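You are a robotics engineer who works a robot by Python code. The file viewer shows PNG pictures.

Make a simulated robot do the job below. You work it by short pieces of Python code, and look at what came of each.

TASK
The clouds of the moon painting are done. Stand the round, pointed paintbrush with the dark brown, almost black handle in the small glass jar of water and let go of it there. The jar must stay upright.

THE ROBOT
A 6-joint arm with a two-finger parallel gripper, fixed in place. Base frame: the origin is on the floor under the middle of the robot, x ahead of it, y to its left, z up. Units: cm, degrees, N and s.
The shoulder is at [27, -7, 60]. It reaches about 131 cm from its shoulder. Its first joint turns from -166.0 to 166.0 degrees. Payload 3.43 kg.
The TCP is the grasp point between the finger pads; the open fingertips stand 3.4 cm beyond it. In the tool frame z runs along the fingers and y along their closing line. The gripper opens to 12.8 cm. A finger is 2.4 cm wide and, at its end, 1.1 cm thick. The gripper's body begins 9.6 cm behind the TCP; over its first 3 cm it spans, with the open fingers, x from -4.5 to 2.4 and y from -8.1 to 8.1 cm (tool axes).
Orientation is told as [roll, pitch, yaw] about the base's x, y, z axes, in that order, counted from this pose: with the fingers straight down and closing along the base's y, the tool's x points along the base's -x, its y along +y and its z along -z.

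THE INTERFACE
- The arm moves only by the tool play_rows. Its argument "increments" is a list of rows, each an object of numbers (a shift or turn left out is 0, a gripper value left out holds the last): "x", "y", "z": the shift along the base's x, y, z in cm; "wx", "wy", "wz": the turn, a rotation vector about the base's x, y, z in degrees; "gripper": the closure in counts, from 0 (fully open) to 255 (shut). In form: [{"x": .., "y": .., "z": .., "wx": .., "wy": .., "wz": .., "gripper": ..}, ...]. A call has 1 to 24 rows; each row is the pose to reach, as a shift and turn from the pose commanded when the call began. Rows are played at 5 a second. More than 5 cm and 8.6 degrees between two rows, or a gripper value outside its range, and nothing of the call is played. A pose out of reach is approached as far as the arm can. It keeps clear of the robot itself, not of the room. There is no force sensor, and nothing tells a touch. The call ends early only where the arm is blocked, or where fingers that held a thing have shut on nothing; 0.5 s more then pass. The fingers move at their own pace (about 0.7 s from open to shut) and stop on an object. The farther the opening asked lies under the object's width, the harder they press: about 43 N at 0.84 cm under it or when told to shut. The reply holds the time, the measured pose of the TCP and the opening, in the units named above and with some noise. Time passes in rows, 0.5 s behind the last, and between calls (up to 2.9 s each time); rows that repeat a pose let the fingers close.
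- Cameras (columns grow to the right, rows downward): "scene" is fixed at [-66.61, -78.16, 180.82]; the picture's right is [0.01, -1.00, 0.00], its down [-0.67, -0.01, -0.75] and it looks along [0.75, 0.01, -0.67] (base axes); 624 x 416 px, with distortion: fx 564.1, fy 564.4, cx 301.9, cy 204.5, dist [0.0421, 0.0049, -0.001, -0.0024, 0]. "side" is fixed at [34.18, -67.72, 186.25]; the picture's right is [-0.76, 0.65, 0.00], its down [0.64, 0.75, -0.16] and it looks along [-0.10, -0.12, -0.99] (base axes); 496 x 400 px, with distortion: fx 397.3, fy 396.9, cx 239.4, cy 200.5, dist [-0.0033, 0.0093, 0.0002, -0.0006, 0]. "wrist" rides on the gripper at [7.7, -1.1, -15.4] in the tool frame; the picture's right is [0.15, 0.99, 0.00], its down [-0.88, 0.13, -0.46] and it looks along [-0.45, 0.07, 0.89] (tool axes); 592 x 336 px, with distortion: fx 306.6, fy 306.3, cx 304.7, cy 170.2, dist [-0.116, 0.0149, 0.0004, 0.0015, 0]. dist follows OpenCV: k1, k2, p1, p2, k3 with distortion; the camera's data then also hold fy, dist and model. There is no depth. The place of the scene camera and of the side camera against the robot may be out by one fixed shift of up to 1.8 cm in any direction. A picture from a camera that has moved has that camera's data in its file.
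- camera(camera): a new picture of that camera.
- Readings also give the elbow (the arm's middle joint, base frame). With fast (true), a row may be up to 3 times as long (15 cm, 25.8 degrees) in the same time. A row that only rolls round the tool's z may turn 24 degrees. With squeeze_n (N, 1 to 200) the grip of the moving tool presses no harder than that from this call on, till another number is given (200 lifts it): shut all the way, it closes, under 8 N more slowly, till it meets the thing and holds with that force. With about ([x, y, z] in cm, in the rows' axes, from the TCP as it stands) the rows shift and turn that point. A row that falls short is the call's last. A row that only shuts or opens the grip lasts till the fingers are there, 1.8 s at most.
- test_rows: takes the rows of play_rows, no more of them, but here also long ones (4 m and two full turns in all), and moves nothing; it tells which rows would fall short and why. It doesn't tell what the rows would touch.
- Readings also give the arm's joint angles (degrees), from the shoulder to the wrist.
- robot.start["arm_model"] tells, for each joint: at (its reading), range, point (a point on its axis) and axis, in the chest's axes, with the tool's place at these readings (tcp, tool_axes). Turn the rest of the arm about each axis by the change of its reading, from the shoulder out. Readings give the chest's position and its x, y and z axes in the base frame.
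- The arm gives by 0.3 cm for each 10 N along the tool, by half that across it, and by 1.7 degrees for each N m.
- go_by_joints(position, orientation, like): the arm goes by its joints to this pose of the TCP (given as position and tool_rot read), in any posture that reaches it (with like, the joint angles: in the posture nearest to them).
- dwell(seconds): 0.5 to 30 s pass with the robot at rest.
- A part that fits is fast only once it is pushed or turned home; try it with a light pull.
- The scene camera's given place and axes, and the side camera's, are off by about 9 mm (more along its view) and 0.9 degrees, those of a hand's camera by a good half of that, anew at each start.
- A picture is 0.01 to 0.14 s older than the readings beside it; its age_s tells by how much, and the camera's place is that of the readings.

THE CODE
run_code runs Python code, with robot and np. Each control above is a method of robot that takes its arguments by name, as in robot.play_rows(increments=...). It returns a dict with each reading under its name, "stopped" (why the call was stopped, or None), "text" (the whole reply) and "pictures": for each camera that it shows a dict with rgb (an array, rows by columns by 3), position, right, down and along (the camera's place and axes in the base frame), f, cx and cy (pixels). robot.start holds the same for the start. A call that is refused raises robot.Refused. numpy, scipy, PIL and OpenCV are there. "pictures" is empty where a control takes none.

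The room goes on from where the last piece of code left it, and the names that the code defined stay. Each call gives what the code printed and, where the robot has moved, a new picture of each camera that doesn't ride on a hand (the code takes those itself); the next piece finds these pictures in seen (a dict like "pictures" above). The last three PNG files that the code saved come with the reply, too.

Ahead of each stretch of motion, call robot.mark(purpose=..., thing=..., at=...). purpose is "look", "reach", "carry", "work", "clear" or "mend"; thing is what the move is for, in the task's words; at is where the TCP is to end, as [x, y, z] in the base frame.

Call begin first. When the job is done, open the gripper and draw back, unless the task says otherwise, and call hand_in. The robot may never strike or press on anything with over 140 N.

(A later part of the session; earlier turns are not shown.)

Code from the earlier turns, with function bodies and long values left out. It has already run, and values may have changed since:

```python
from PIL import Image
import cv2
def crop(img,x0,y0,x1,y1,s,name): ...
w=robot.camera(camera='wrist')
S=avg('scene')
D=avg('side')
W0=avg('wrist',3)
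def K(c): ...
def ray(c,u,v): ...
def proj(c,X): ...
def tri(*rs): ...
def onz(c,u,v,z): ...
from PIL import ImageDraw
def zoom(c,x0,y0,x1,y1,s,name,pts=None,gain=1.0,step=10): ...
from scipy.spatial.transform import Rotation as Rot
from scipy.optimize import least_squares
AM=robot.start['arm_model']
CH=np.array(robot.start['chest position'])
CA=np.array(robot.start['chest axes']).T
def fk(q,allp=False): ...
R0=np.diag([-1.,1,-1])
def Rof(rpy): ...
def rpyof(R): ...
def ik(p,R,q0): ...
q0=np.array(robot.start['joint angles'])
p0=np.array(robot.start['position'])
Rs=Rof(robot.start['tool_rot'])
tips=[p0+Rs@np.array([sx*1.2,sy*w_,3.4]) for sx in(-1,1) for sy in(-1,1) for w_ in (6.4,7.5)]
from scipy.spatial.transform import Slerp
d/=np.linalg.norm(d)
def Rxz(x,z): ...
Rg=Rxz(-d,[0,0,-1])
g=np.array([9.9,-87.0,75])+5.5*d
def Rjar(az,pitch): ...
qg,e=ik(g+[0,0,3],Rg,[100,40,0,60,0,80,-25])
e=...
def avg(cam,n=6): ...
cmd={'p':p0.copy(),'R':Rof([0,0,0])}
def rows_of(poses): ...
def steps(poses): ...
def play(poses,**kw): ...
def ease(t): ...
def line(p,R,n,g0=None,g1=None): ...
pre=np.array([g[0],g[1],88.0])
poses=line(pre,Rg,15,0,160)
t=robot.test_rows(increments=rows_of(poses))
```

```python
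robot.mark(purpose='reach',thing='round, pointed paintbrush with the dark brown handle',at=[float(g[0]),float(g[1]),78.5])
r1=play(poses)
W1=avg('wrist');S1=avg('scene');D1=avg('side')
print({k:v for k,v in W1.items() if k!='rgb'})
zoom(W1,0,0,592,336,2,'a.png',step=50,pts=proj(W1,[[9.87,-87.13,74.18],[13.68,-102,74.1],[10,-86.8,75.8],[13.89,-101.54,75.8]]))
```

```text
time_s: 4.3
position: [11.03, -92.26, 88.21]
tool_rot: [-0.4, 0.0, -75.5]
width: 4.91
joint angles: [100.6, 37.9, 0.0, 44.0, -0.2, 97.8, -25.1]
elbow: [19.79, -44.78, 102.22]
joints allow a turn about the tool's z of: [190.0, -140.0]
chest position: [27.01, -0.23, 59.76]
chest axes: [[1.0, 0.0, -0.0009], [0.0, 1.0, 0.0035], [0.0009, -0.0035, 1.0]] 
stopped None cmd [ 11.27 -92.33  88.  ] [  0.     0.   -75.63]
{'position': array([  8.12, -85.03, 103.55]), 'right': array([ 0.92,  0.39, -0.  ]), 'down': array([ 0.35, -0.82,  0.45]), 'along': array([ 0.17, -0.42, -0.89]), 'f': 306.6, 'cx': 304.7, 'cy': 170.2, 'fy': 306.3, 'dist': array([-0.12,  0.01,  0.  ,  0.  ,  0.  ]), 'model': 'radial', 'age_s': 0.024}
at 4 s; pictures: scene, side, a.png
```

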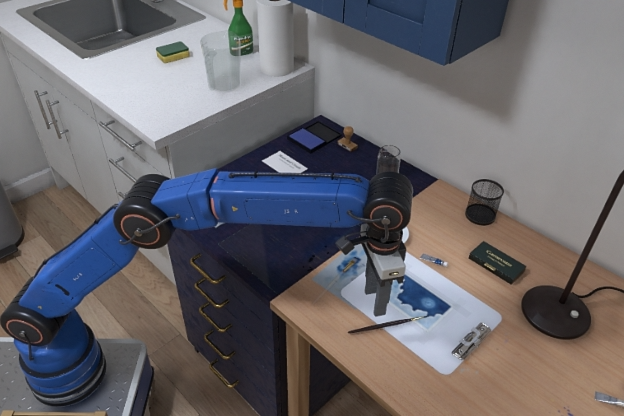

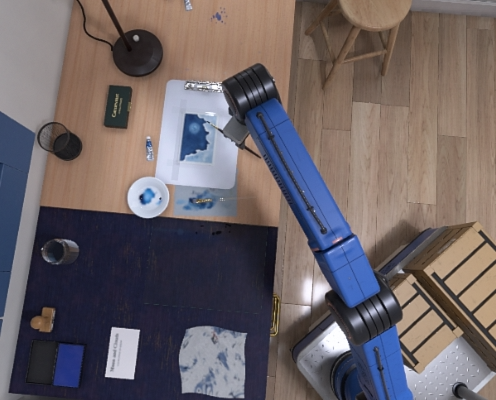

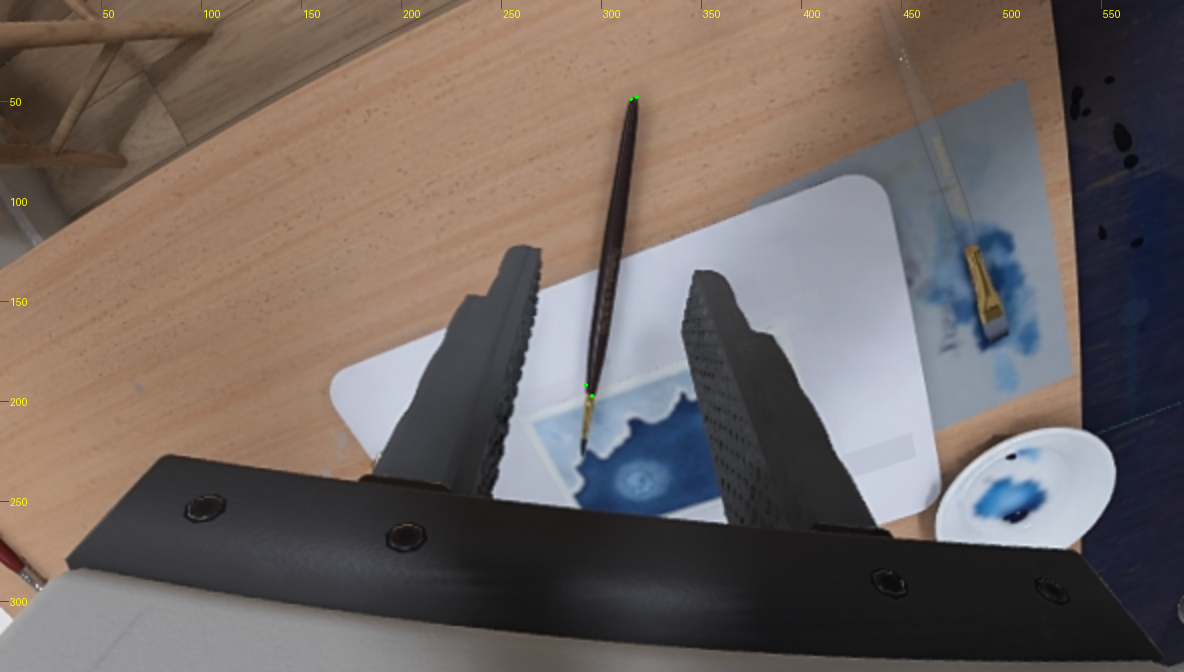

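```python
zoom(W1,240,110,380,265,7,'a.png',gain=1.3)
zoom(W1,275,35,355,145,8,'b.png',gain=1.3)
p1=np.array(r1['position']);R1=Rof(r1['tool_rot'])
tips=[p1+R1@np.array([sx*1.2,sy*w_,3.4]) for sx in(-1,1) for sy in(-1,1) for w_ in (2.455,3.555)]
zoom(S1,350,265,410,325,14,'c.png',pts=proj(S1,tips),gain=1.4)
```

```text
at 4 s; pictures: a.png, b.png, c.png
```

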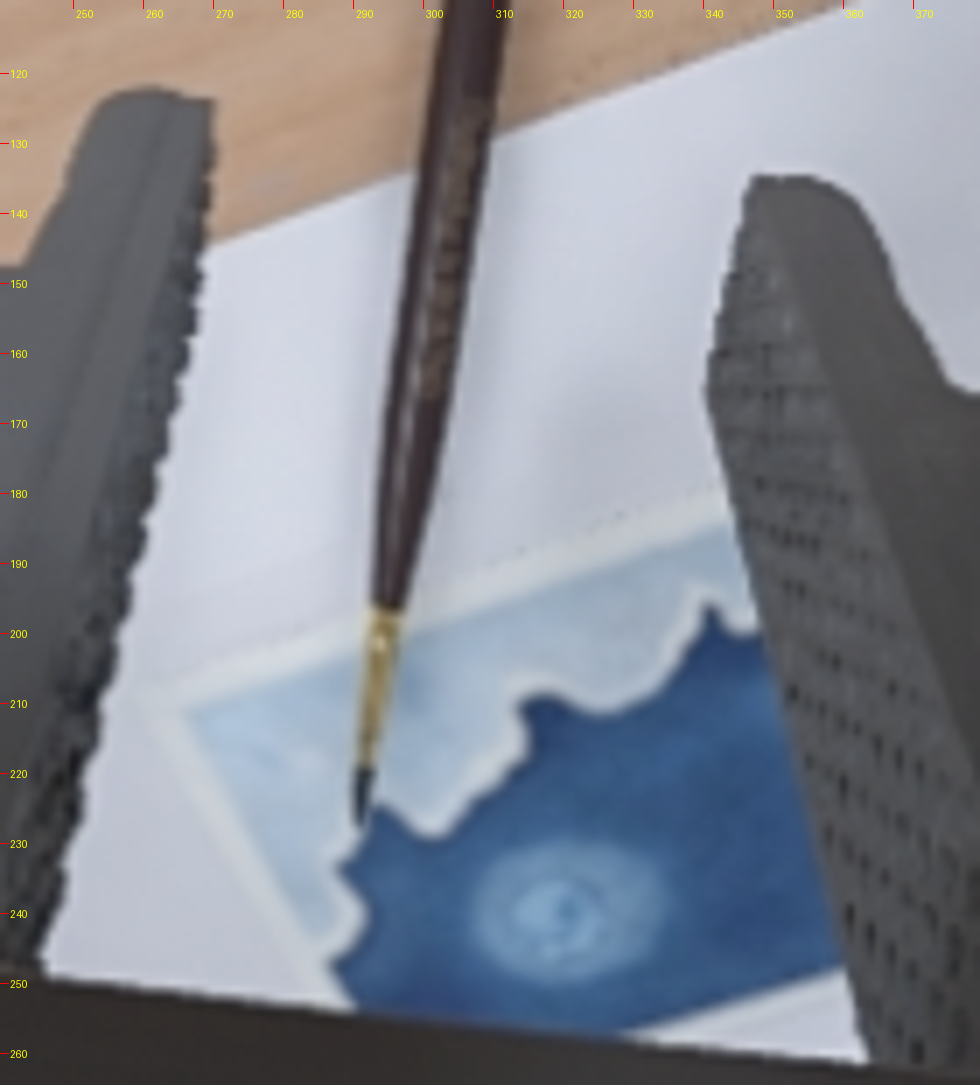

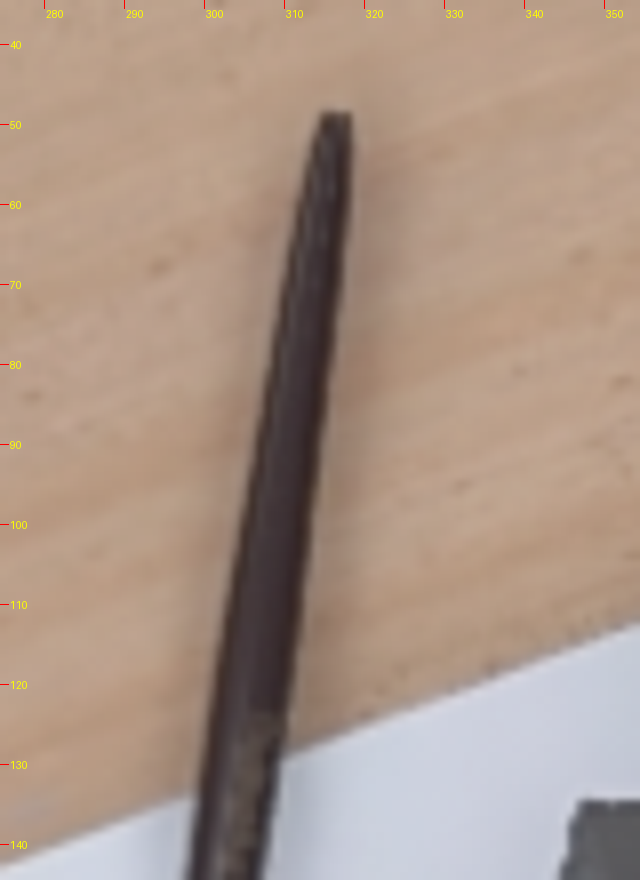

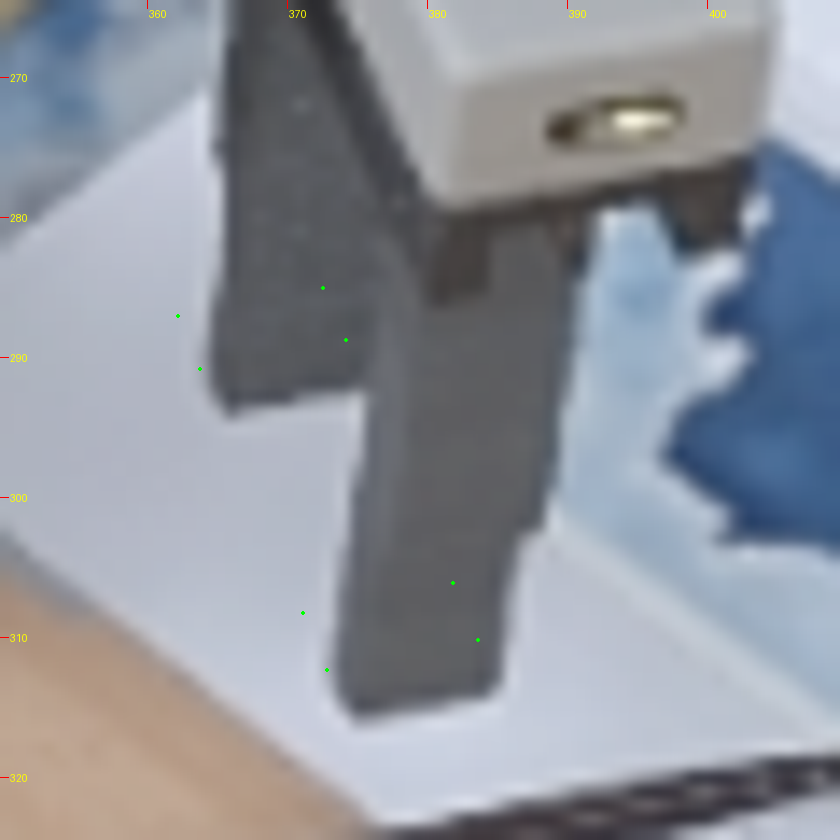

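```python
tips=[p0+Rs@np.array([sx*1.2,sy*w_,3.4]) for sx in(-1,1) for sy in(-1,1) for w_ in (6.4,7.5)]
print(proj(D,tips));print(proj(S,tips))
zoom(D,400,110,496,210,10,'a.png',pts=proj(D,tips),gain=1.6)
zoom(D,170,105,230,170,15,'b.png')
zoom(S,370,265,460,340,12,'c.png')
```

```text
[[410.45 145.72]
 [406.98 142.05]
 [451.59 189.29]
 [455.2  193.11]
 [418.26 138.95]
 [414.79 135.29]
 [459.44 182.28]
 [463.05 186.07]]
[[215.18 337.02]
 [221.8  337.07]
 [137.92 336.51]
 [131.26 336.48]
 [213.22 349.42]
 [219.97 349.47]
 [134.41 348.93]
 [127.61 348.9 ]]
at 4 s; pictures: a.png, b.png, c.png
```

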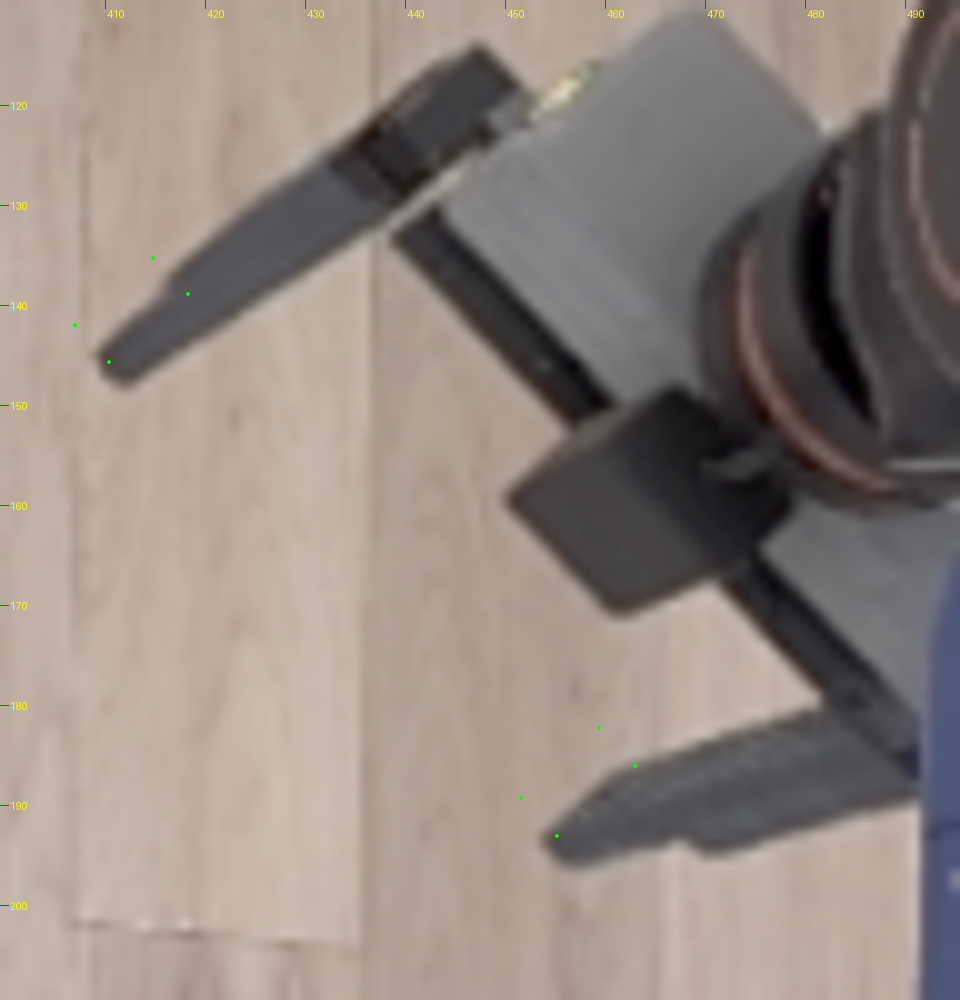

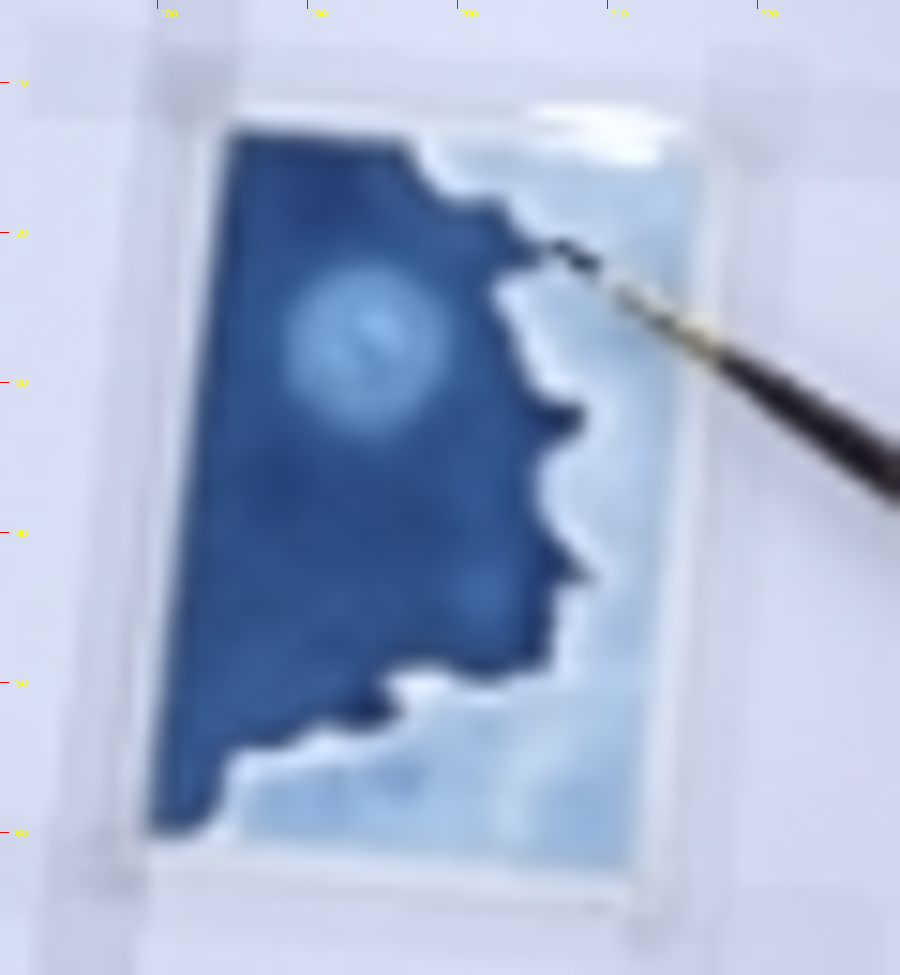

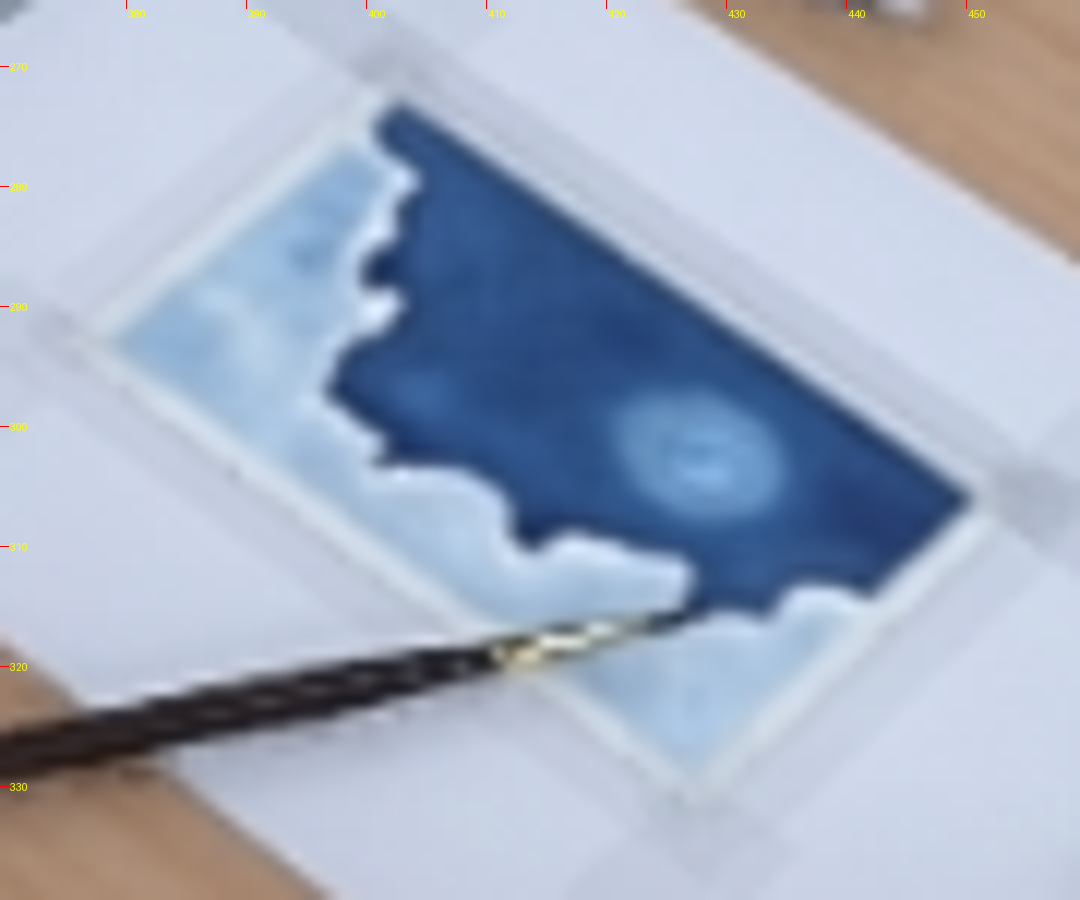

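```python
def sheet(items,name,r=10,s=12,cols=4,gain=1.3):
    n=len(items);rows=(n+cols-1)//cols;Wd=(2*r+1)*s
    out=Image.new('RGB',(cols*(Wd+6),rows*(Wd+6)))
    for i,(lab,c,u,v) in enumerate(items):
        M=np.array([[1/s,0,u-(Wd/2-.5)/s],[0,1/s,v-(Wd/2-.5)/s]])
        a=cv2.warpAffine(c['rgb'],M,(Wd,Wd),flags=cv2.INTER_CUBIC|cv2.WARP_INVERSE_MAP)
        a=(255*(a/255.)**(1/gain)).astype(np.uint8)
        im=Image.fromarray(a);dd=ImageDraw.Draw(im);m=Wd/2
        for k in range(-r,r+1,2):
            dd.ellipse([m+k*s-1,m-1,m+k*s+1,m+1],fill=(255,0,0));dd.ellipse([m-1,m+k*s-1,m+1,m+k*s+1],fill=(255,0,0))
        dd.ellipse([m-2,m-2,m+2,m+2],fill=(0,255,0))
        dd.text((3,3),f'{lab} {u:.1f},{v:.1f}',fill=(255,255,0));out.paste(im,((i%cols)*(Wd+6),(i//cols)*(Wd+6)))
    out.save(name)
sheet([('S blotF',S,312.5,278),('D blotF',D,236.5,215.7),('W blotF',W1,512,38.5),('S blotB',S,355.5,241),('D blotB',D,173.3,214.7),('W blotB',W1,536,186.5),
('S deskF',S,269.8,301.3),('D deskF',D,277.7,226.4),('S deskB',S,438,178.7),('D deskB',D,39.5,205.8),('S far',S,320.5,114.5),('D far',D,8.5,392)],'a.png')
sheet([('S c1',S,261.5,160),('S c2',S,280,150),('S c3',S,307.5,168.5),('S c4',S,289,179),('D c1',D,134.5,379.5),('D c2',D,104.5,377),('D c3',D,111,326.5),('D c4',D,139.7,329)],'b.png')
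```

```text
at 4 s; pictures: a.png, b.png
```

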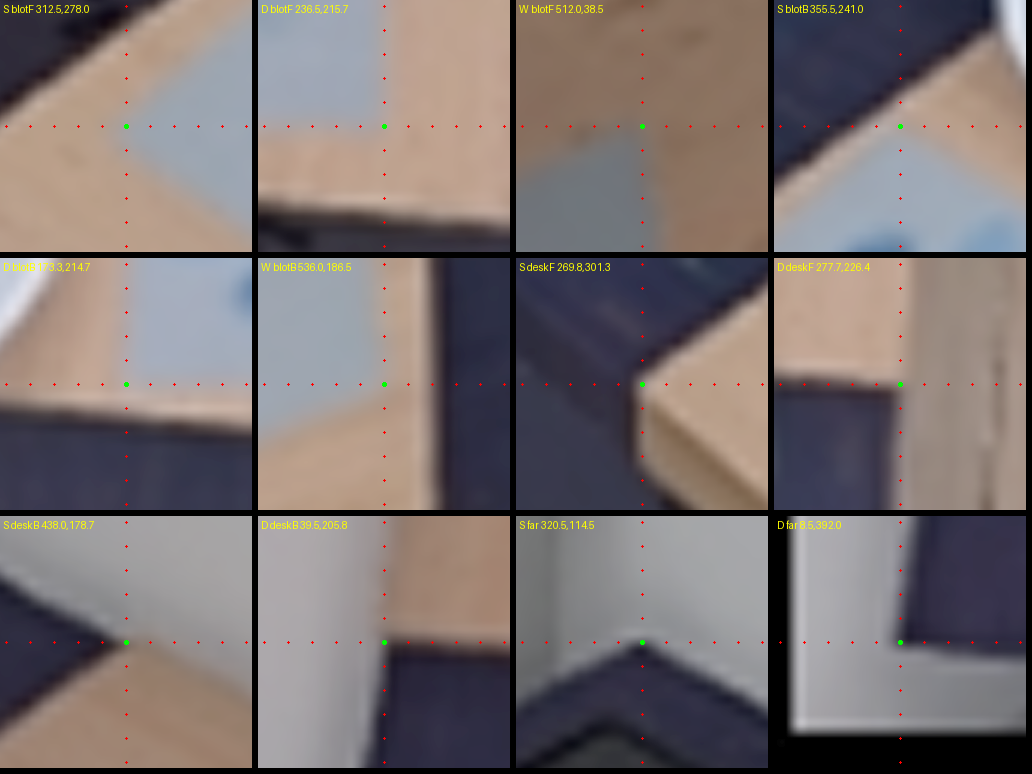

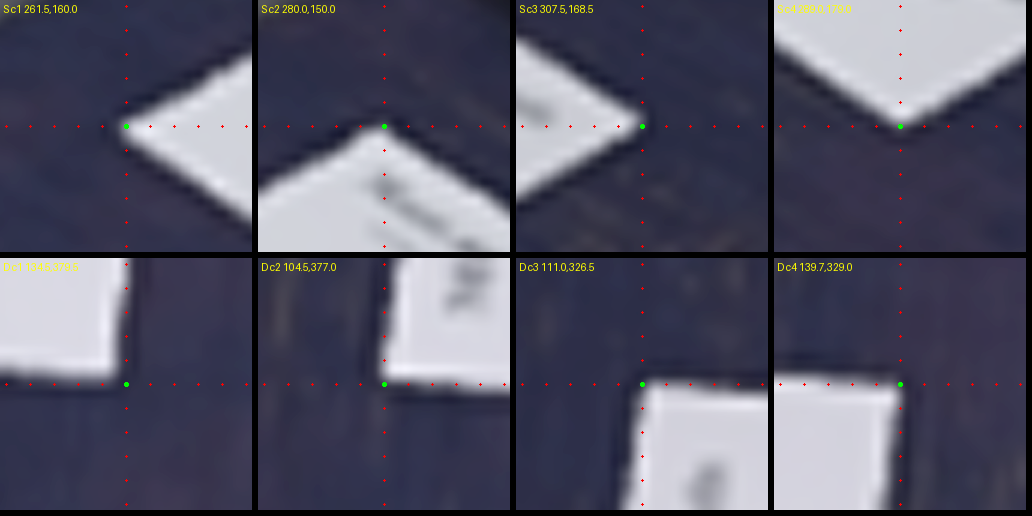

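```python
def adj(c,x):
    A=np.array([c['right'],c['down'],c['along']]).T
    U,_,Vt=np.linalg.svd(A);A=U@Vt
    q=dict(c);q['position']=np.array(c['position'])+A@x[:3]
    B=A@Rot.from_rotvec(np.radians(x[3:6])).as_matrix();q['right'],q['down'],q['along']=B.T;return q
views={'S':(S,0),'D':(D,1),'W0':(W0,2),'W1':(W1,2)}
obs={
'butt':(None,{'S':(347.6,331.9),'D':(260.5,157.5),'W1':(316.5,49.0)}),
'ferr':(None,{'S':(410.5,319.2),'D':(217.5,128.3),'W0':(46.0,189.8),'W1':(294.8,197.0)}),
'ferr2':(None,{'S':(422.8,316.7),'D':(209.6,122.8),'W0':(34.2,191.2),'W1':(291.7,219.4)}),
'tip':(None,{'D':(206.1,120.5),'W0':(29.3,192.3),'W1':(290.8,228.3)}),
'moon':('b',{'S':(427.9,302.4),'D':(194.0,127.7),'W0':(33.6,208.1),'W1':(320.7,239.7)}),
'pk1':('b',{'S':(400.5,303.2),'D':(209.3,143.0),'W0':(61.8,210.7),'W1':(341,195.3)}),
'pk2':('b',{'S':(413.2,310.6),'D':(208.6,132.0),'W0':(46.5,200.2),'W1':(314.8,208.7)}),
'pk3':('b',{'S':(442.3,314.3),'D':(196.8,113.6),'W0':(17.8,191.6),'W1':(286.4,247.4)}),
'pc1':('b',{'S':(451,306),'D':(184.7,113),'W0':(11.2,200.3)}),
'pc2':('b',{'S':(402.8,272.6),'D':(179.2,160.3)}),
'blotF':('d',{'S':(311.8,278.6),'D':(236.6,215.9),'W1':(512.2,38.6)}),
'blotB':('d',{'S':(355.3,241.3),'D':(173.3,214.9),'W1':(535.8,187.2)}),
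'deskF':('d',{'S':(269.4,301.1),'D':(277.9,226.7),'W0':(216.3,232.7)}),
'deskB':('d',{'S':(438,178.7),'D':(39.7,206.1)}),
'far':('c',{'S':(320.3,114.7),'D':(8.3,392.3)}),
'c1':('c',{'S':(261,160),'D':(133.7,379)}),'c2':('c',{'S':(279.7,149.7),'D':(104.3,376.8)}),
'c3':('c',{'S':(307.9,168.3),'D':(111.1,326.3)}),'c4':('c',{'S':(289,179.2),'D':(139.8,328.9)}),
'rim':(None,{'S':(389.5,150.5),'D':(52.6,251.3)}),'jbase':('c',{'S':(386.6,173.6),'D':(66.7,251.2)}),
}
F0=lambda x,y:p0+Rs@np.array([x,y,3.4]);F1=lambda x,y:p1+R1@np.array([x,y,3.4])
known=[('W0',F0(1.2,-6.4),(209.5,115.5),1.2),('W0',F0(-1.2,-6.4),(209.5,148.5),1.2),('W0',F0(1.2,6.4),(404,143),1.2),('W0',F0(-1.2,6.4),(395,172.5),1.2),
('W1',F1(1.2,-2.45),(270,123.6),1.2),('W1',F1(1.2,2.45),(347,134.5),1.2),('W1',F1(-1.2,2.45),(340.3,166),1.2),
('S',F0(1.2,-6.9),(217.7,352.4),.8),('S',F0(1.2,6.9),(131.2,351.3),.8),('S',F1(1.2,2.45),(365.7,294.3),.6),('S',F1(0,-3.4),(379.8,315.3),.8),
('D',F0(-1.2,-6.4),(412,148.5),.8),('D',F0(-1.2,6.4),(453.5,193),.8)]
def BA():
    names=list(obs)
    X0=np.array([tri(*[ray(views[v][0],*uv) for v,uv in obs[n][1].items()])[0] for n in names])
    wv=[v for v in views if views[v][1]==2]
    def cams(x):
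        o={}
        for v,(c,i) in views.items():
            o[v]=adj(c,x[6*i:6*i+6])
            if i==2: k=21+3*len(names)+6*wv.index(v);o[v]=adj(o[v],x[k:k+6])
        return o
    def f(x):
        C=cams(x);z=dict(zip('bdc',x[18:21]));X=x[21:21+3*len(names)].reshape(-1,3);r=[]
        for n,p in zip(names,X):
            for v,uv in obs[n][1].items(): r+=list((proj(C[v],p)[0]-uv)/(.4 if v in 'SD' else .6))
            if obs[n][0]: r.append((p[2]-z[obs[n][0]])/.05)
        for v,p,uv,s in known: r+=list((proj(C[v],p)[0]-uv)/s)
        r+=list(x[:18]/np.array([1,1,1.2,.6,.6,.6]*2+[.3,.3,.4,.35,.35,.35]))
        r+=list(x[21+3*len(names):]/np.array([.06,.06,.06,.08,.08,.08]*len(wv)))
        return np.array(r)
    x0=np.r_[np.zeros(18),74,74,74,X0.ravel(),np.zeros(6*len(wv))]
    s=least_squares(f,x0);cov=np.linalg.inv(s.jac.T@s.jac);sd=np.sqrt(np.diag(cov))
    print('chi2',2*s.cost,len(s.fun)-len(x0));print(s.x[:18].reshape(3,6));print('z b,d,c',s.x[18:21],sd[18:21])
    X=dict(zip(names,s.x[21:21+3*len(names)].reshape(-1,3)))
    for i,n in enumerate(names): print(n,X[n],sd[21+3*i:24+3*i])
    return s.x,X,cams(s.x)
xb,X,C=BA()
```

```text
chi2 44.10010039590915 96
[[-0.37  0.28  0.66  0.39 -0.01 -0.33]
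 [-0.24 -0.54  0.89  0.01  0.17 -0.26]
 [-0.21 -0.05  0.08 -0.14  0.13  0.23]]
z b,d,c [75.32 74.85 74.73] [0.17 0.17 0.3 ]
butt [  9.83 -87.06  75.66] [0.07 0.07 0.2 ]
ferr [  13.66 -101.59   75.75] [0.09 0.11 0.19]
ferr2 [  14.41 -104.41   75.78] [0.1  0.12 0.19]
tip [  14.77 -105.55   75.9 ] [0.1  0.16 0.23]
moon [  18.8  -106.24   75.33] [0.1  0.12 0.17]
pk1 [ 18.33 -99.78  75.33] [0.1  0.1  0.17]
pk2 [  16.37 -102.5    75.33] [0.09 0.11 0.17]
pk3 [  15.48 -108.98   75.3 ] [0.1  0.13 0.17]
pc1 [  17.98 -111.45   75.3 ] [0.12 0.13 0.17]
pc2 [  28.08 -101.43   75.32] [0.14 0.13 0.17]
blotF [ 25.87 -78.81  74.87] [0.12 0.09 0.17]
blotB [ 39.16 -90.35  74.85] [0.16 0.11 0.17]
deskF [ 18.83 -68.96  74.84] [0.13 0.09 0.17]
deskB [  66.27 -116.35   74.84] [0.23 0.22 0.18]
far [101.14 -81.44  74.72] [0.42 0.26 0.3 ]
c1 [ 74.24 -62.93  74.73] [0.31 0.19 0.3 ]
c2 [ 79.82 -68.39  74.73] [0.33 0.2  0.3 ]
c3 [ 70.66 -77.47  74.72] [0.28 0.19 0.3 ]
c4 [ 65.19 -71.94  74.72] [0.27 0.17 0.3 ]
rim [  68.03 -101.07   83.54] [0.26 0.21 0.3 ]
jbase [  68.08 -101.28   74.75] [0.26 0.21 0.3 ]
at 4 s; pictures: none, as the robot has not moved
```

```python
d=X['ferr2']-X['butt'];d[2]=0;d/=np.linalg.norm(d);nrm=np.array([-d[1],d[0],0]);print(d,nrm)
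for uv in [(270,144.5),(298.5,134),(310,129),(356,112)]:
    e=onz(C['W1'],*uv,75.3)-X['butt'];print('edge',e@d,e@nrm)
from scipy.ndimage import map_coordinates
G=W1['rgb'][:,:,0].astype(float)
for s in np.arange(1,15,1.):
    t=np.linspace(-1,1,201);uv=proj(C['W1'],X['butt']+[0,0,.06]+s*d+t[:,None]*nrm);v=map_coordinates(G,[uv[:,1],uv[:,0]],order=1)
    m=t[v<(min(v[0],v[-1])*.9+v.min())/2];print(s,round(m.max()-m.min(),2),round((m.max()+m.min())/2,2))
for Wc,pp,RR in((W0,p0,Rs),(W1,p1,R1)): print(RR.T@(Wc['position']-pp))
for i in range(3): print(robot.camera(camera='wrist')['pictures']['wrist']['position'])
```

```text
[ 0.25 -0.97  0.  ] [0.97 0.25 0.  ]
edge 9.596226143884767 -3.1752341426876605
edge 8.112913445388207 -0.5128301134453781
edge 7.448841032396463 0.523634545757854
edge 5.1509564199524975 4.591178283410575
1.0 0.57 0.01
2.0 0.65 0.01
3.0 0.71 0.01
4.0 0.78 0.01
5.0 0.84 0.01
6.0 0.87 0.01
7.0 0.94 0.02
8.0 0.89 0.01
9.0 0.93 0.01
10.0 0.92 0.01
11.0 0.92 0.01
12.0 0.9 0.02
13.0 0.82 0.02
14.0 0.65 0.02
[  7.74  -1.14 -15.5 ]
[  7.73  -1.11 -15.33]
[  8.12 -85.03 103.55]
[  8.12 -85.03 103.55]
[  8.12 -85.03 103.55]
at 4 s; pictures: none, as the robot has not moved
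```

```python
gp=X['butt']+5.0*d;gp[2]=78.7
off=np.array([-0.22,0.07,0.15])
Rg=Rxz(-d,[0,0,-1]);print(gp,rpyof(Rg))
robot.mark(purpose='reach',thing='round, pointed paintbrush with the dark brown handle',at=[float(v) for v in gp])
poses=line(gp-off,Rg,7,160,203);print(steps(poses))
r2=play(poses)
W2=avg('wrist',2);S2=avg('scene',2)
p2=np.array(r2['position']);R2=Rof(r2['tool_rot'])
W2c=adj(W2,xb[12:18])
zoom(W2,0,0,592,336,2,'a.png',step=50,pts=proj(W2c,[X[k] for k in('butt','ferr','ferr2','tip','moon','pk1','pk2')]))
zoom(W2,255,40,365,200,6,'b.png',gain=1.3,pts=proj(W2c,[X[k] for k in('butt','ferr')]))
zoom(S2,338,290,408,345,14,'c.png',gain=1.3)
print(proj(W2c,[X[k] for k in('butt','ferr')]))
```

```text
[ 11.11 -91.89  78.7 ] [  0.     0.   -75.23]
[2.01 0.09]
time_s: 6.9
position: [11.34, -91.92, 78.8]
tool_rot: [-0.4, -0.1, -75.3]
width: 2.72
joint angles: [100.5, 35.6, 0.0, 59.1, -0.3, 84.9, -25.2]
elbow: [20.35, -43.19, 104.06]
joints allow a turn about the tool's z of: [190.0, -140.0]
chest position: [27.01, -0.23, 59.76]
chest axes: [[1.0, 0.0, -0.0009], [0.0, 1.0, 0.0035], [0.0009, -0.0035, 1.0]] 
stopped None cmd [ 11.33 -91.96  78.55] [  0.     0.   -75.23]
[[317.35  68.47]
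 [287.27 260.5 ]]
at 7 s; pictures: scene, side, a.png, b.png, c.png
```

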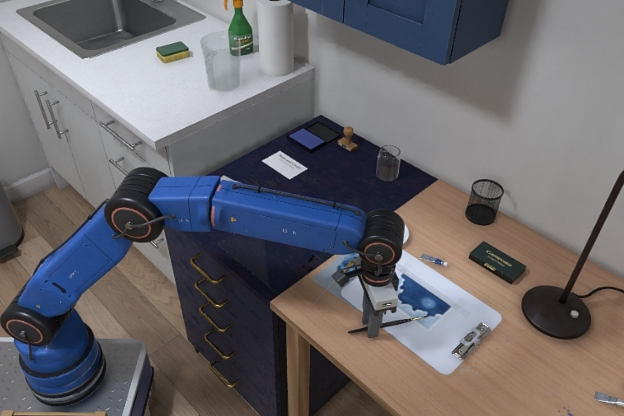

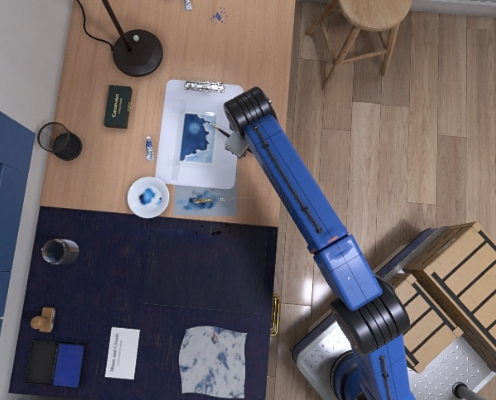

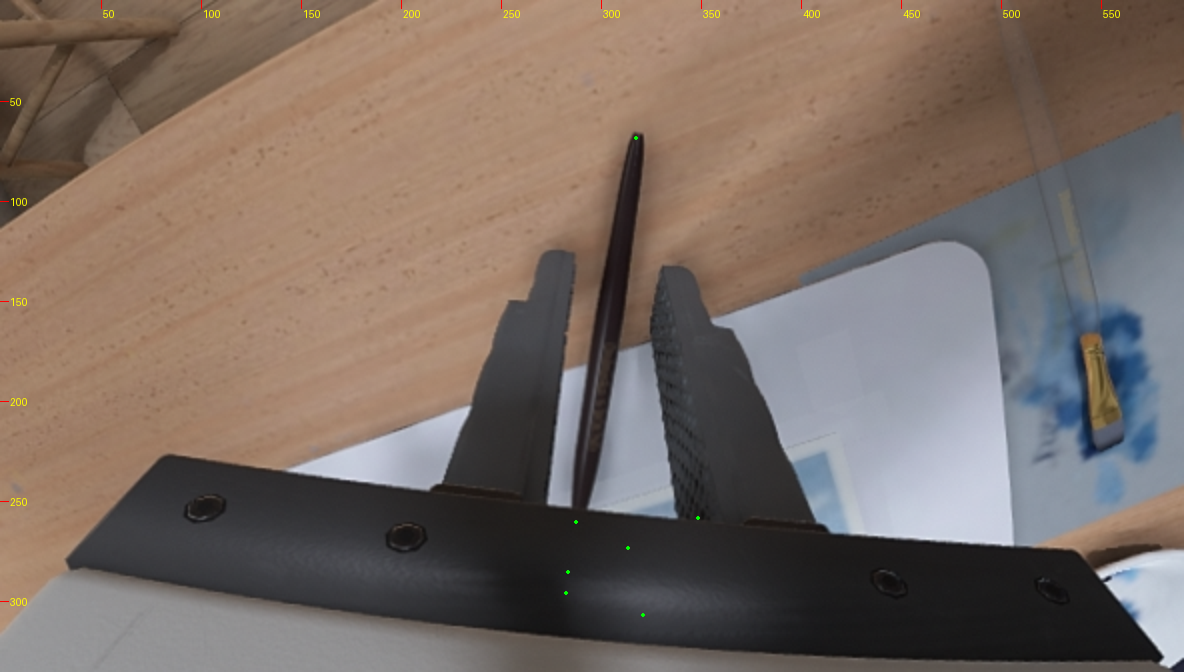

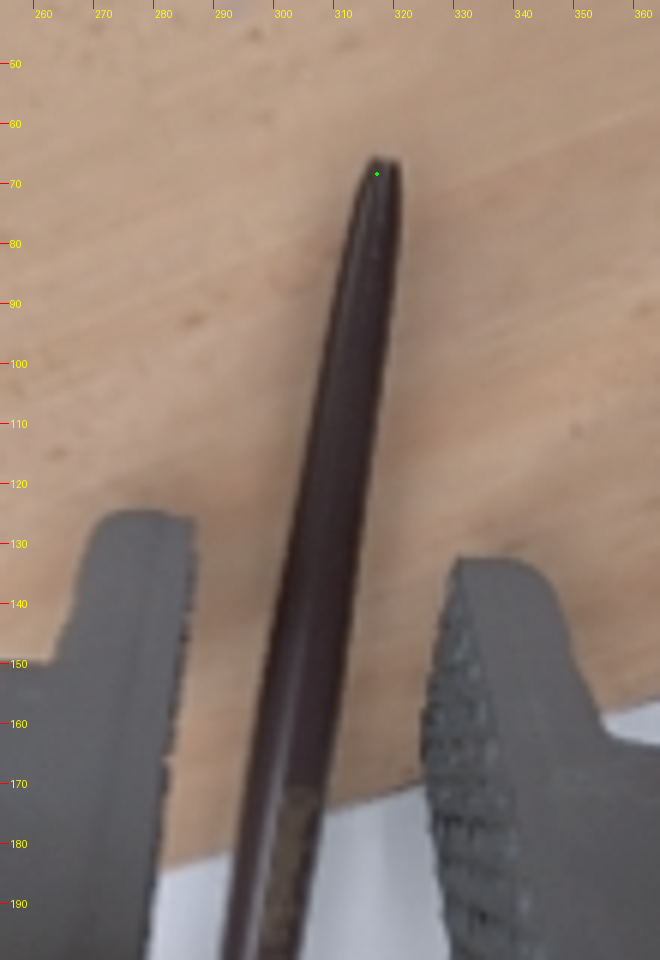

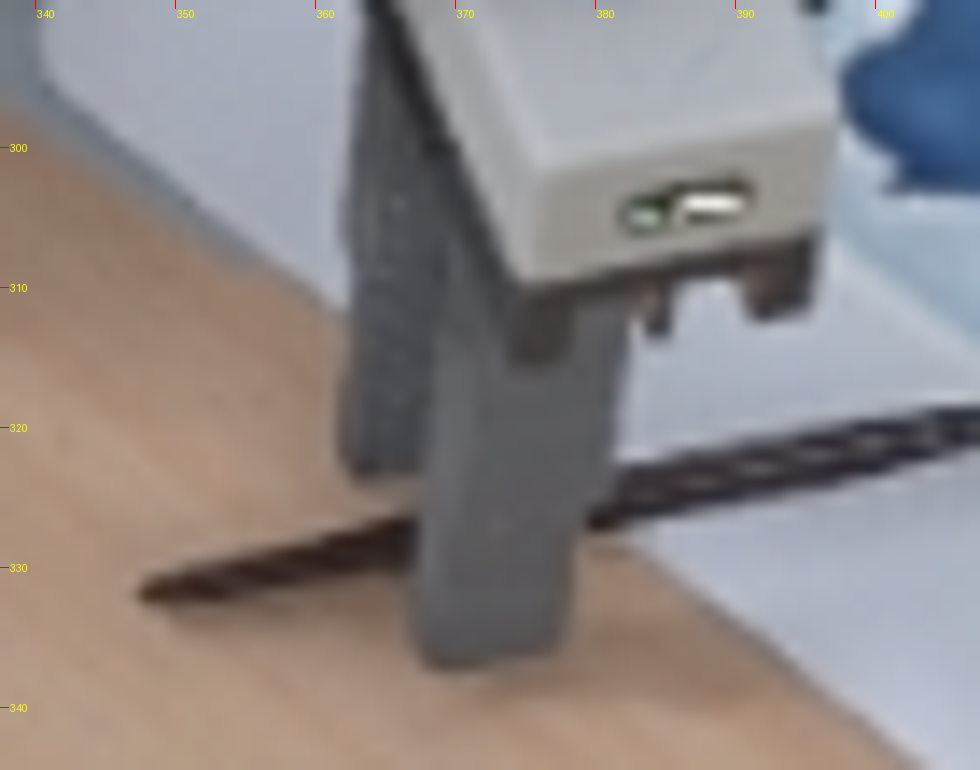

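```python
F2=lambda x,y:p2+R2@np.array([x,y,3.4])
print(proj(C['S'],[F2(1.2,1.36),F2(0,-2.3),F2(1.2,0)]))
print(proj(W2c,[F2(1.2,-1.36),F2(1.2,1.36),F2(-1.2,1.36)]), proj(W2c,[X['blotF']]))
sheet([('blotF',W2,590,56),('pc3',W2,415,222),('S pc3',S,378.8,293.3),('D pc3',D,211.5,162.5),('W0 pc3',W0,75,216),('S f',S2,363.2,323.8),('S f',S2,372.7,336.6)],'a.png')
```

```text
[[362.2  323.73]
 [372.52 335.79]
 [364.1  328.54]]
[[289.64 126.45]
 [331.25 132.14]
 [324.85 164.94]] [[588.72  57.07]]
at 7 s; pictures: a.png
```

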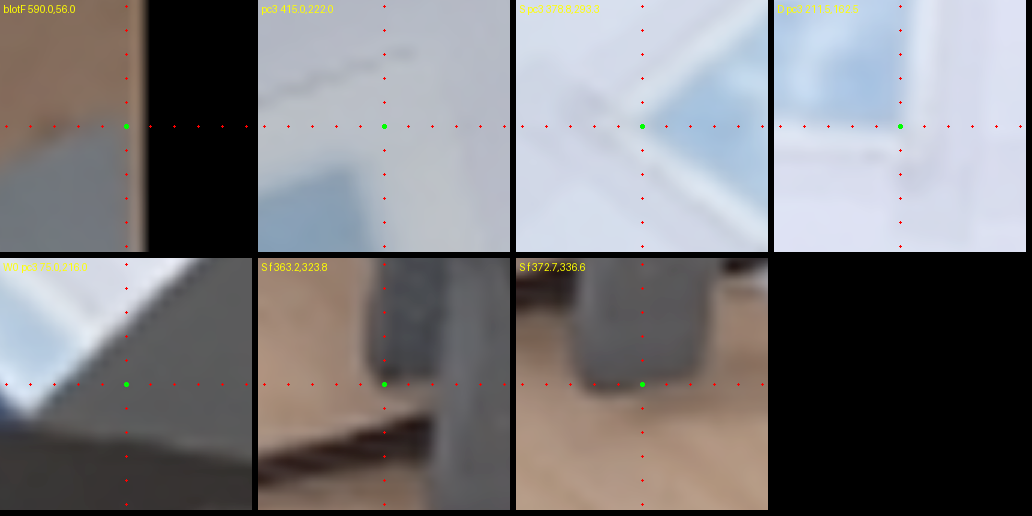

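```python
views['W2']=(W2,2)
obs['butt'][1]['W2']=(318.6,66.4);obs['blotF'][1]['W2']=(589.8,55)
obs['pc3']=('b',{'S':(378.8,293.3),'D':(211.6,162.6),'W2':(412.3,224.8)})
known+=[('S',F2(1.2,1.36),(363,324),.6),('S',F2(0,-2.3),(372.7,336.7),.8),('W2',F2(1.2,-1.36),(287,126),1.2),('W2',F2(1.2,1.36),(330.7,132.3),1.2),('W2',F2(-1.2,1.36),(324.6,164),1.2)]
xb,X,C=BA();print(F2(0,0))
```

```text
chi2 54.514983784580444 114
[[-0.23  0.32  0.71  0.41 -0.1  -0.33]
 [-0.19 -0.56  0.93 -0.04  0.17 -0.32]
 [-0.21 -0.02  0.1  -0.09  0.21  0.19]]
z b,d,c [75.3  74.87 74.78] [0.14 0.15 0.27]
butt [  9.89 -86.98  75.64] [0.05 0.05 0.18]
ferr [  13.71 -101.51   75.75] [0.08 0.1  0.17]
ferr2 [  14.45 -104.33   75.77] [0.09 0.11 0.17]
tip [  14.82 -105.47   75.88] [0.09 0.15 0.22]
moon [  18.85 -106.15   75.31] [0.09 0.1  0.14]
pk1 [ 18.37 -99.71  75.32] [0.09 0.09 0.14]
pk2 [  16.41 -102.42   75.31] [0.09 0.09 0.14]
pk3 [  15.54 -108.9    75.28] [0.09 0.11 0.14]
pc1 [  18.04 -111.36   75.28] [0.11 0.12 0.14]
pc2 [  28.12 -101.34   75.3 ] [0.13 0.11 0.15]
blotF [ 25.87 -78.72  74.89] [0.1  0.07 0.15]
blotB [ 39.18 -90.25  74.87] [0.15 0.1  0.15]
deskF [ 18.83 -68.89  74.86] [0.12 0.08 0.15]
deskB [  66.3  -116.2    74.86] [0.21 0.2  0.15]
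far [101.11 -81.26  74.77] [0.39 0.24 0.28]
c1 [ 74.21 -62.79  74.79] [0.29 0.18 0.28]
c2 [ 79.79 -68.25  74.79] [0.3  0.19 0.28]
c3 [ 70.64 -77.33  74.77] [0.26 0.17 0.27]
c4 [ 65.16 -71.82  74.77] [0.24 0.16 0.27]
rim [  68.04 -100.93   83.55] [0.24 0.19 0.28]
jbase [  68.07 -101.13   74.8 ] [0.24 0.19 0.27]
pc3 [ 21.44 -94.86  75.29] [0.1  0.08 0.14]
[ 11.32 -91.93  75.4 ]
at 7 s; pictures: none, as the robot has not moved
```

```python
pg=cmd['p']+np.array([-0.05,0,-0.2])
robot.mark(purpose='reach',thing='round, pointed paintbrush with the dark brown handle',at=[11.3,-91.9,78.6])
r3=play([(pg,Rg,215),(pg,Rg,255),(pg,Rg,255)],squeeze_n=25)
W3=avg('wrist',2);S3=avg('scene',2)
zoom(W3,255,40,365,260,4,'b.png',gain=1.3)
zoom(S3,338,290,438,345,10,'c.png',gain=1.3)
```

```text
time_s: 8.4
position: [11.11, -91.9, 78.72]
tool_rot: [0.0, 0.1, -75.2]
width: 0.76
joint angles: [100.7, 35.8, 0.0, 59.1, 0.0, 85.0, -25.3]
elbow: [20.27, -43.54, 103.87]
joints allow a turn about the tool's z of: [190.0, -140.0]
chest position: [27.01, -0.23, 59.76]
chest axes: [[1.0, 0.0, -0.0009], [0.0, 1.0, 0.0035], [0.0009, -0.0035, 1.0]] 
stopped None cmd [ 11.28 -91.96  78.35] [  0.     0.   -75.23]
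at 8 s; pictures: scene, side, b.png, c.png
```

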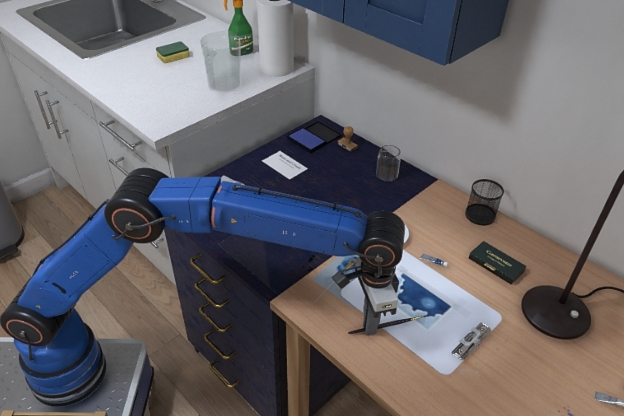

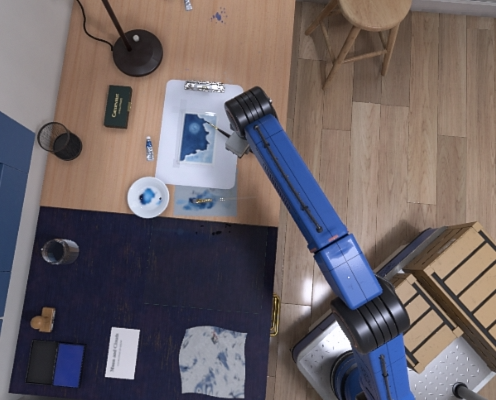

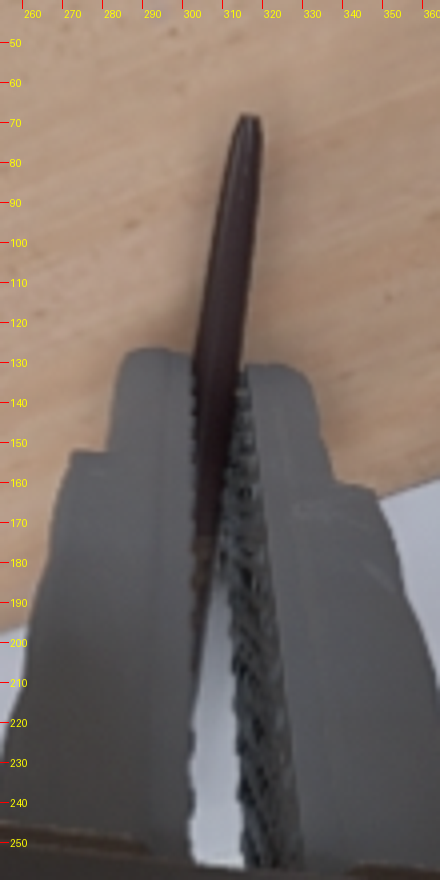

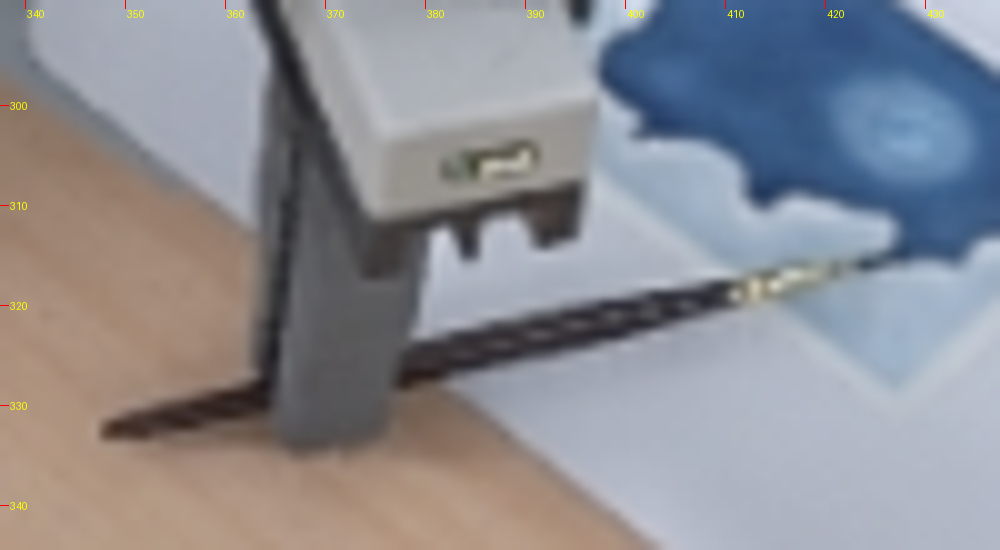

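```python
p3=np.array(r3['position']);R3=Rof(r3['tool_rot'])
print('cab',tri(ray(C['S'],446,64),ray(C['D'],35,133)))
tipT=Rg.T@(X['tip']-np.array([11.17,-91.9,78.62]));buttT=Rg.T@(X['butt']-np.array([11.17,-91.9,78.62]));print(tipT,buttT)
J=np.array([68.05,-101.0,83.55])
th=np.linspace(0,2*np.pi,40)
circ=lambda r,z:np.c_[J[0]+r*np.cos(th),J[1]+r*np.sin(th),np.full_like(th,z)]
pts=np.r_[circ(2.7,83.55),circ(3.35,74.8)]
zoom(S,363,135,418,190,14,'a.png',gain=1.5,pts=proj(C['S'],pts));zoom(D,30,225,90,280,14,'b.png',gain=1.5,pts=proj(C['D'],pts))
AZ=-33
Rpre=Rjar(AZ,10);ppre=J+[0,0,3.5]-Rpre@tipT-np.array([0,0,.2]);print(ppre,rpyof(Rpre))
plift=cmd['p']+np.array([0.3,1.0,7.0])
def trap(n,a=.25):
    t=(np.arange(n*20)+.5)/(n*20);v=np.minimum(1,np.minimum(t,1-t)/a);v=np.sin(v*np.pi/2);c=np.cumsum(v)/v.sum();return c[19::20]
L=25.1
sl=Slerp([0,1],Rot.from_matrix([Rg,Rpre]));wa=plift-L*Rg[:,2];wb=ppre-L*Rpre[:,2]
carry=[];q=np.array(r3['joint angles'])
for s in trap(24):
    R=sl(min(s,1)).as_matrix();wc=wa+(wb-wa)*s;p=wc+L*R[:,2]
    p=p+0.5*((plift+(ppre-plift)*s)-p); p[2]=plift[2]+(ppre[2]-plift[2])*(1-(1-s)**1.3 if s<1 else 1)
    carry.append((p,R,None));q,e=ik(p,R,q)
    print(round(s,2),p,'tip',p+R@tipT,'wr',p-L*R[:,2],q.round(0),round(e,2))
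```

```text
cab (array([  45.98, -106.6 ,  122.2 ]), [0.38, 0.38])
[-14.05   0.07   2.74] [5.08 0.01 2.98]
[  67.87 -100.81  101.16] [  0.  80. 147.]
0.01 [ 12.   -90.9   85.49] tip [  15.5  -104.5    82.69] wr [ 11.77 -91.07 110.58] [100.  36.   0.  52.   0.  93. -24.] 0.0
0.03 [ 13.24 -90.72  85.88] tip [  16.31 -104.39   82.91] wr [ 12.31 -91.36 110.96] [100.  36.   0.  51.   2.  95. -22.] 0.0
0.06 [ 15.23 -90.47  86.51] tip [  17.62 -104.2    83.23] wr [ 13.16 -91.81 111.49] [ 99.  37.   0.  49.   4.  98. -17.] 0.0
0.1 [ 17.85 -90.2   87.32] tip [  19.38 -103.94   83.59] wr [ 14.24 -92.33 112.07] [ 99.  37.   0.  47.   8. 102. -11.] 0.0
0.14 [ 20.92 -89.97  88.25] tip [  21.48 -103.61   83.93] wr [ 15.48 -92.85 112.58] [ 98.  38.   0.  45.  12. 105.  -4.] 0.0
0.19 [ 24.24 -89.82  89.23] tip [  23.81 -103.23   84.22] wr [ 16.79 -93.31 112.94] [ 97.  39.   0.  44.  17. 107.   4.] 0.0
0.25 [ 27.59 -89.8   90.2 ] tip [  26.25 -102.84   84.45] wr [ 18.11 -93.66 113.12] [ 96.  39.   0.  43.  22. 109.  12.] 0.0
0.3 [ 30.92 -89.89  91.15] tip [  28.77 -102.44   84.62] wr [ 19.46 -93.88 113.12] [ 95.  39.   0.  42.  28. 109.  20.] 0.0
0.35 [ 34.21 -90.1   92.08] tip [  31.36 -102.05   84.74] wr [ 20.84 -93.99 112.96] [ 94.  39.   0.  43.  33. 108.  28.] 0.0
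0.4 [ 37.46 -90.43  92.99] tip [  34.02 -101.68   84.83] wr [ 22.27 -93.97 112.66] [ 93.  39.   0.  44.  38. 106.  36.] 0.0
0.45 [ 40.63 -90.89  93.88] tip [  36.75 -101.33   84.89] wr [ 23.77 -93.84 112.24] [ 92.  38.   0.  45.  43. 103.  43.] 0.0
0.5 [ 43.73 -91.45  94.74] tip [  39.53 -101.01   84.95] wr [ 25.36 -93.59 111.71] [91. 38.  0. 47. 48. 99. 49.] 0.0
0.55 [ 46.72 -92.12  95.58] tip [  42.36 -100.74   85.01] wr [ 27.04 -93.23 111.11] [90. 37.  0. 49. 52. 95. 55.] 0.0
0.6 [ 49.62 -92.89  96.39] tip [  45.24 -100.52   85.09] wr [ 28.82 -92.78 110.45] [89. 36.  0. 51. 56. 90. 60.] 0.0
0.65 [ 52.39 -93.74  97.17] tip [  48.15 -100.35   85.19] wr [ 30.73 -92.25 109.75] [88. 35.  0. 53. 60. 85. 65.] 0.0
0.7 [ 55.04 -94.67  97.91] tip [  51.08 -100.24   85.33] wr [ 32.75 -91.64 109.05] [86. 34.  0. 56. 63. 80. 70.] 0.0
0.75 [ 57.56 -95.66  98.62] tip [  54.02 -100.2    85.51] wr [ 34.91 -90.96 108.35] [85. 34.  0. 58. 67. 74. 74.] 0.0
0.81 [ 59.95 -96.7   99.28] tip [  56.97 -100.23   85.73] wr [ 37.2  -90.24 107.68] [83. 33.  0. 60. 70. 68. 78.] 0.0
0.86 [ 62.18 -97.75  99.89] tip [  59.87 -100.33   86.  ] wr [ 39.59 -89.5  107.07] [81. 32.  0. 61. 73. 61. 82.] 0.0
0.9 [ 64.15 -98.75 100.4 ] tip [  62.56 -100.48   86.28] wr [ 41.94 -88.8  106.54] [80. 32.  0. 63. 76. 55. 85.] 0.0
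0.94 [ 65.74 -99.61 100.78] tip [  64.85 -100.66   86.53] wr [ 44.04 -88.19 106.12] [78. 32.  0. 64. 79. 50. 88.] 0.0
0.97 [  66.92 -100.26  101.03] tip [  66.59 -100.84   86.72] wr [ 45.7  -87.73 105.81] [77. 32.  0. 64. 80. 46. 90.] 0.0
0.99 [  67.63 -100.67  101.14] tip [  67.68 -100.96   86.83] wr [ 46.77 -87.44 105.6 ] [76. 32.  0. 64. 82. 44. 91.] 0.0
1.0 [  67.87 -100.81  101.16] tip [  68.05 -101.     86.85] wr [ 47.14 -87.34 105.52] [76. 32.  0. 65. 82. 43. 92.] 0.0
at 8 s; pictures: a.png, b.png
```

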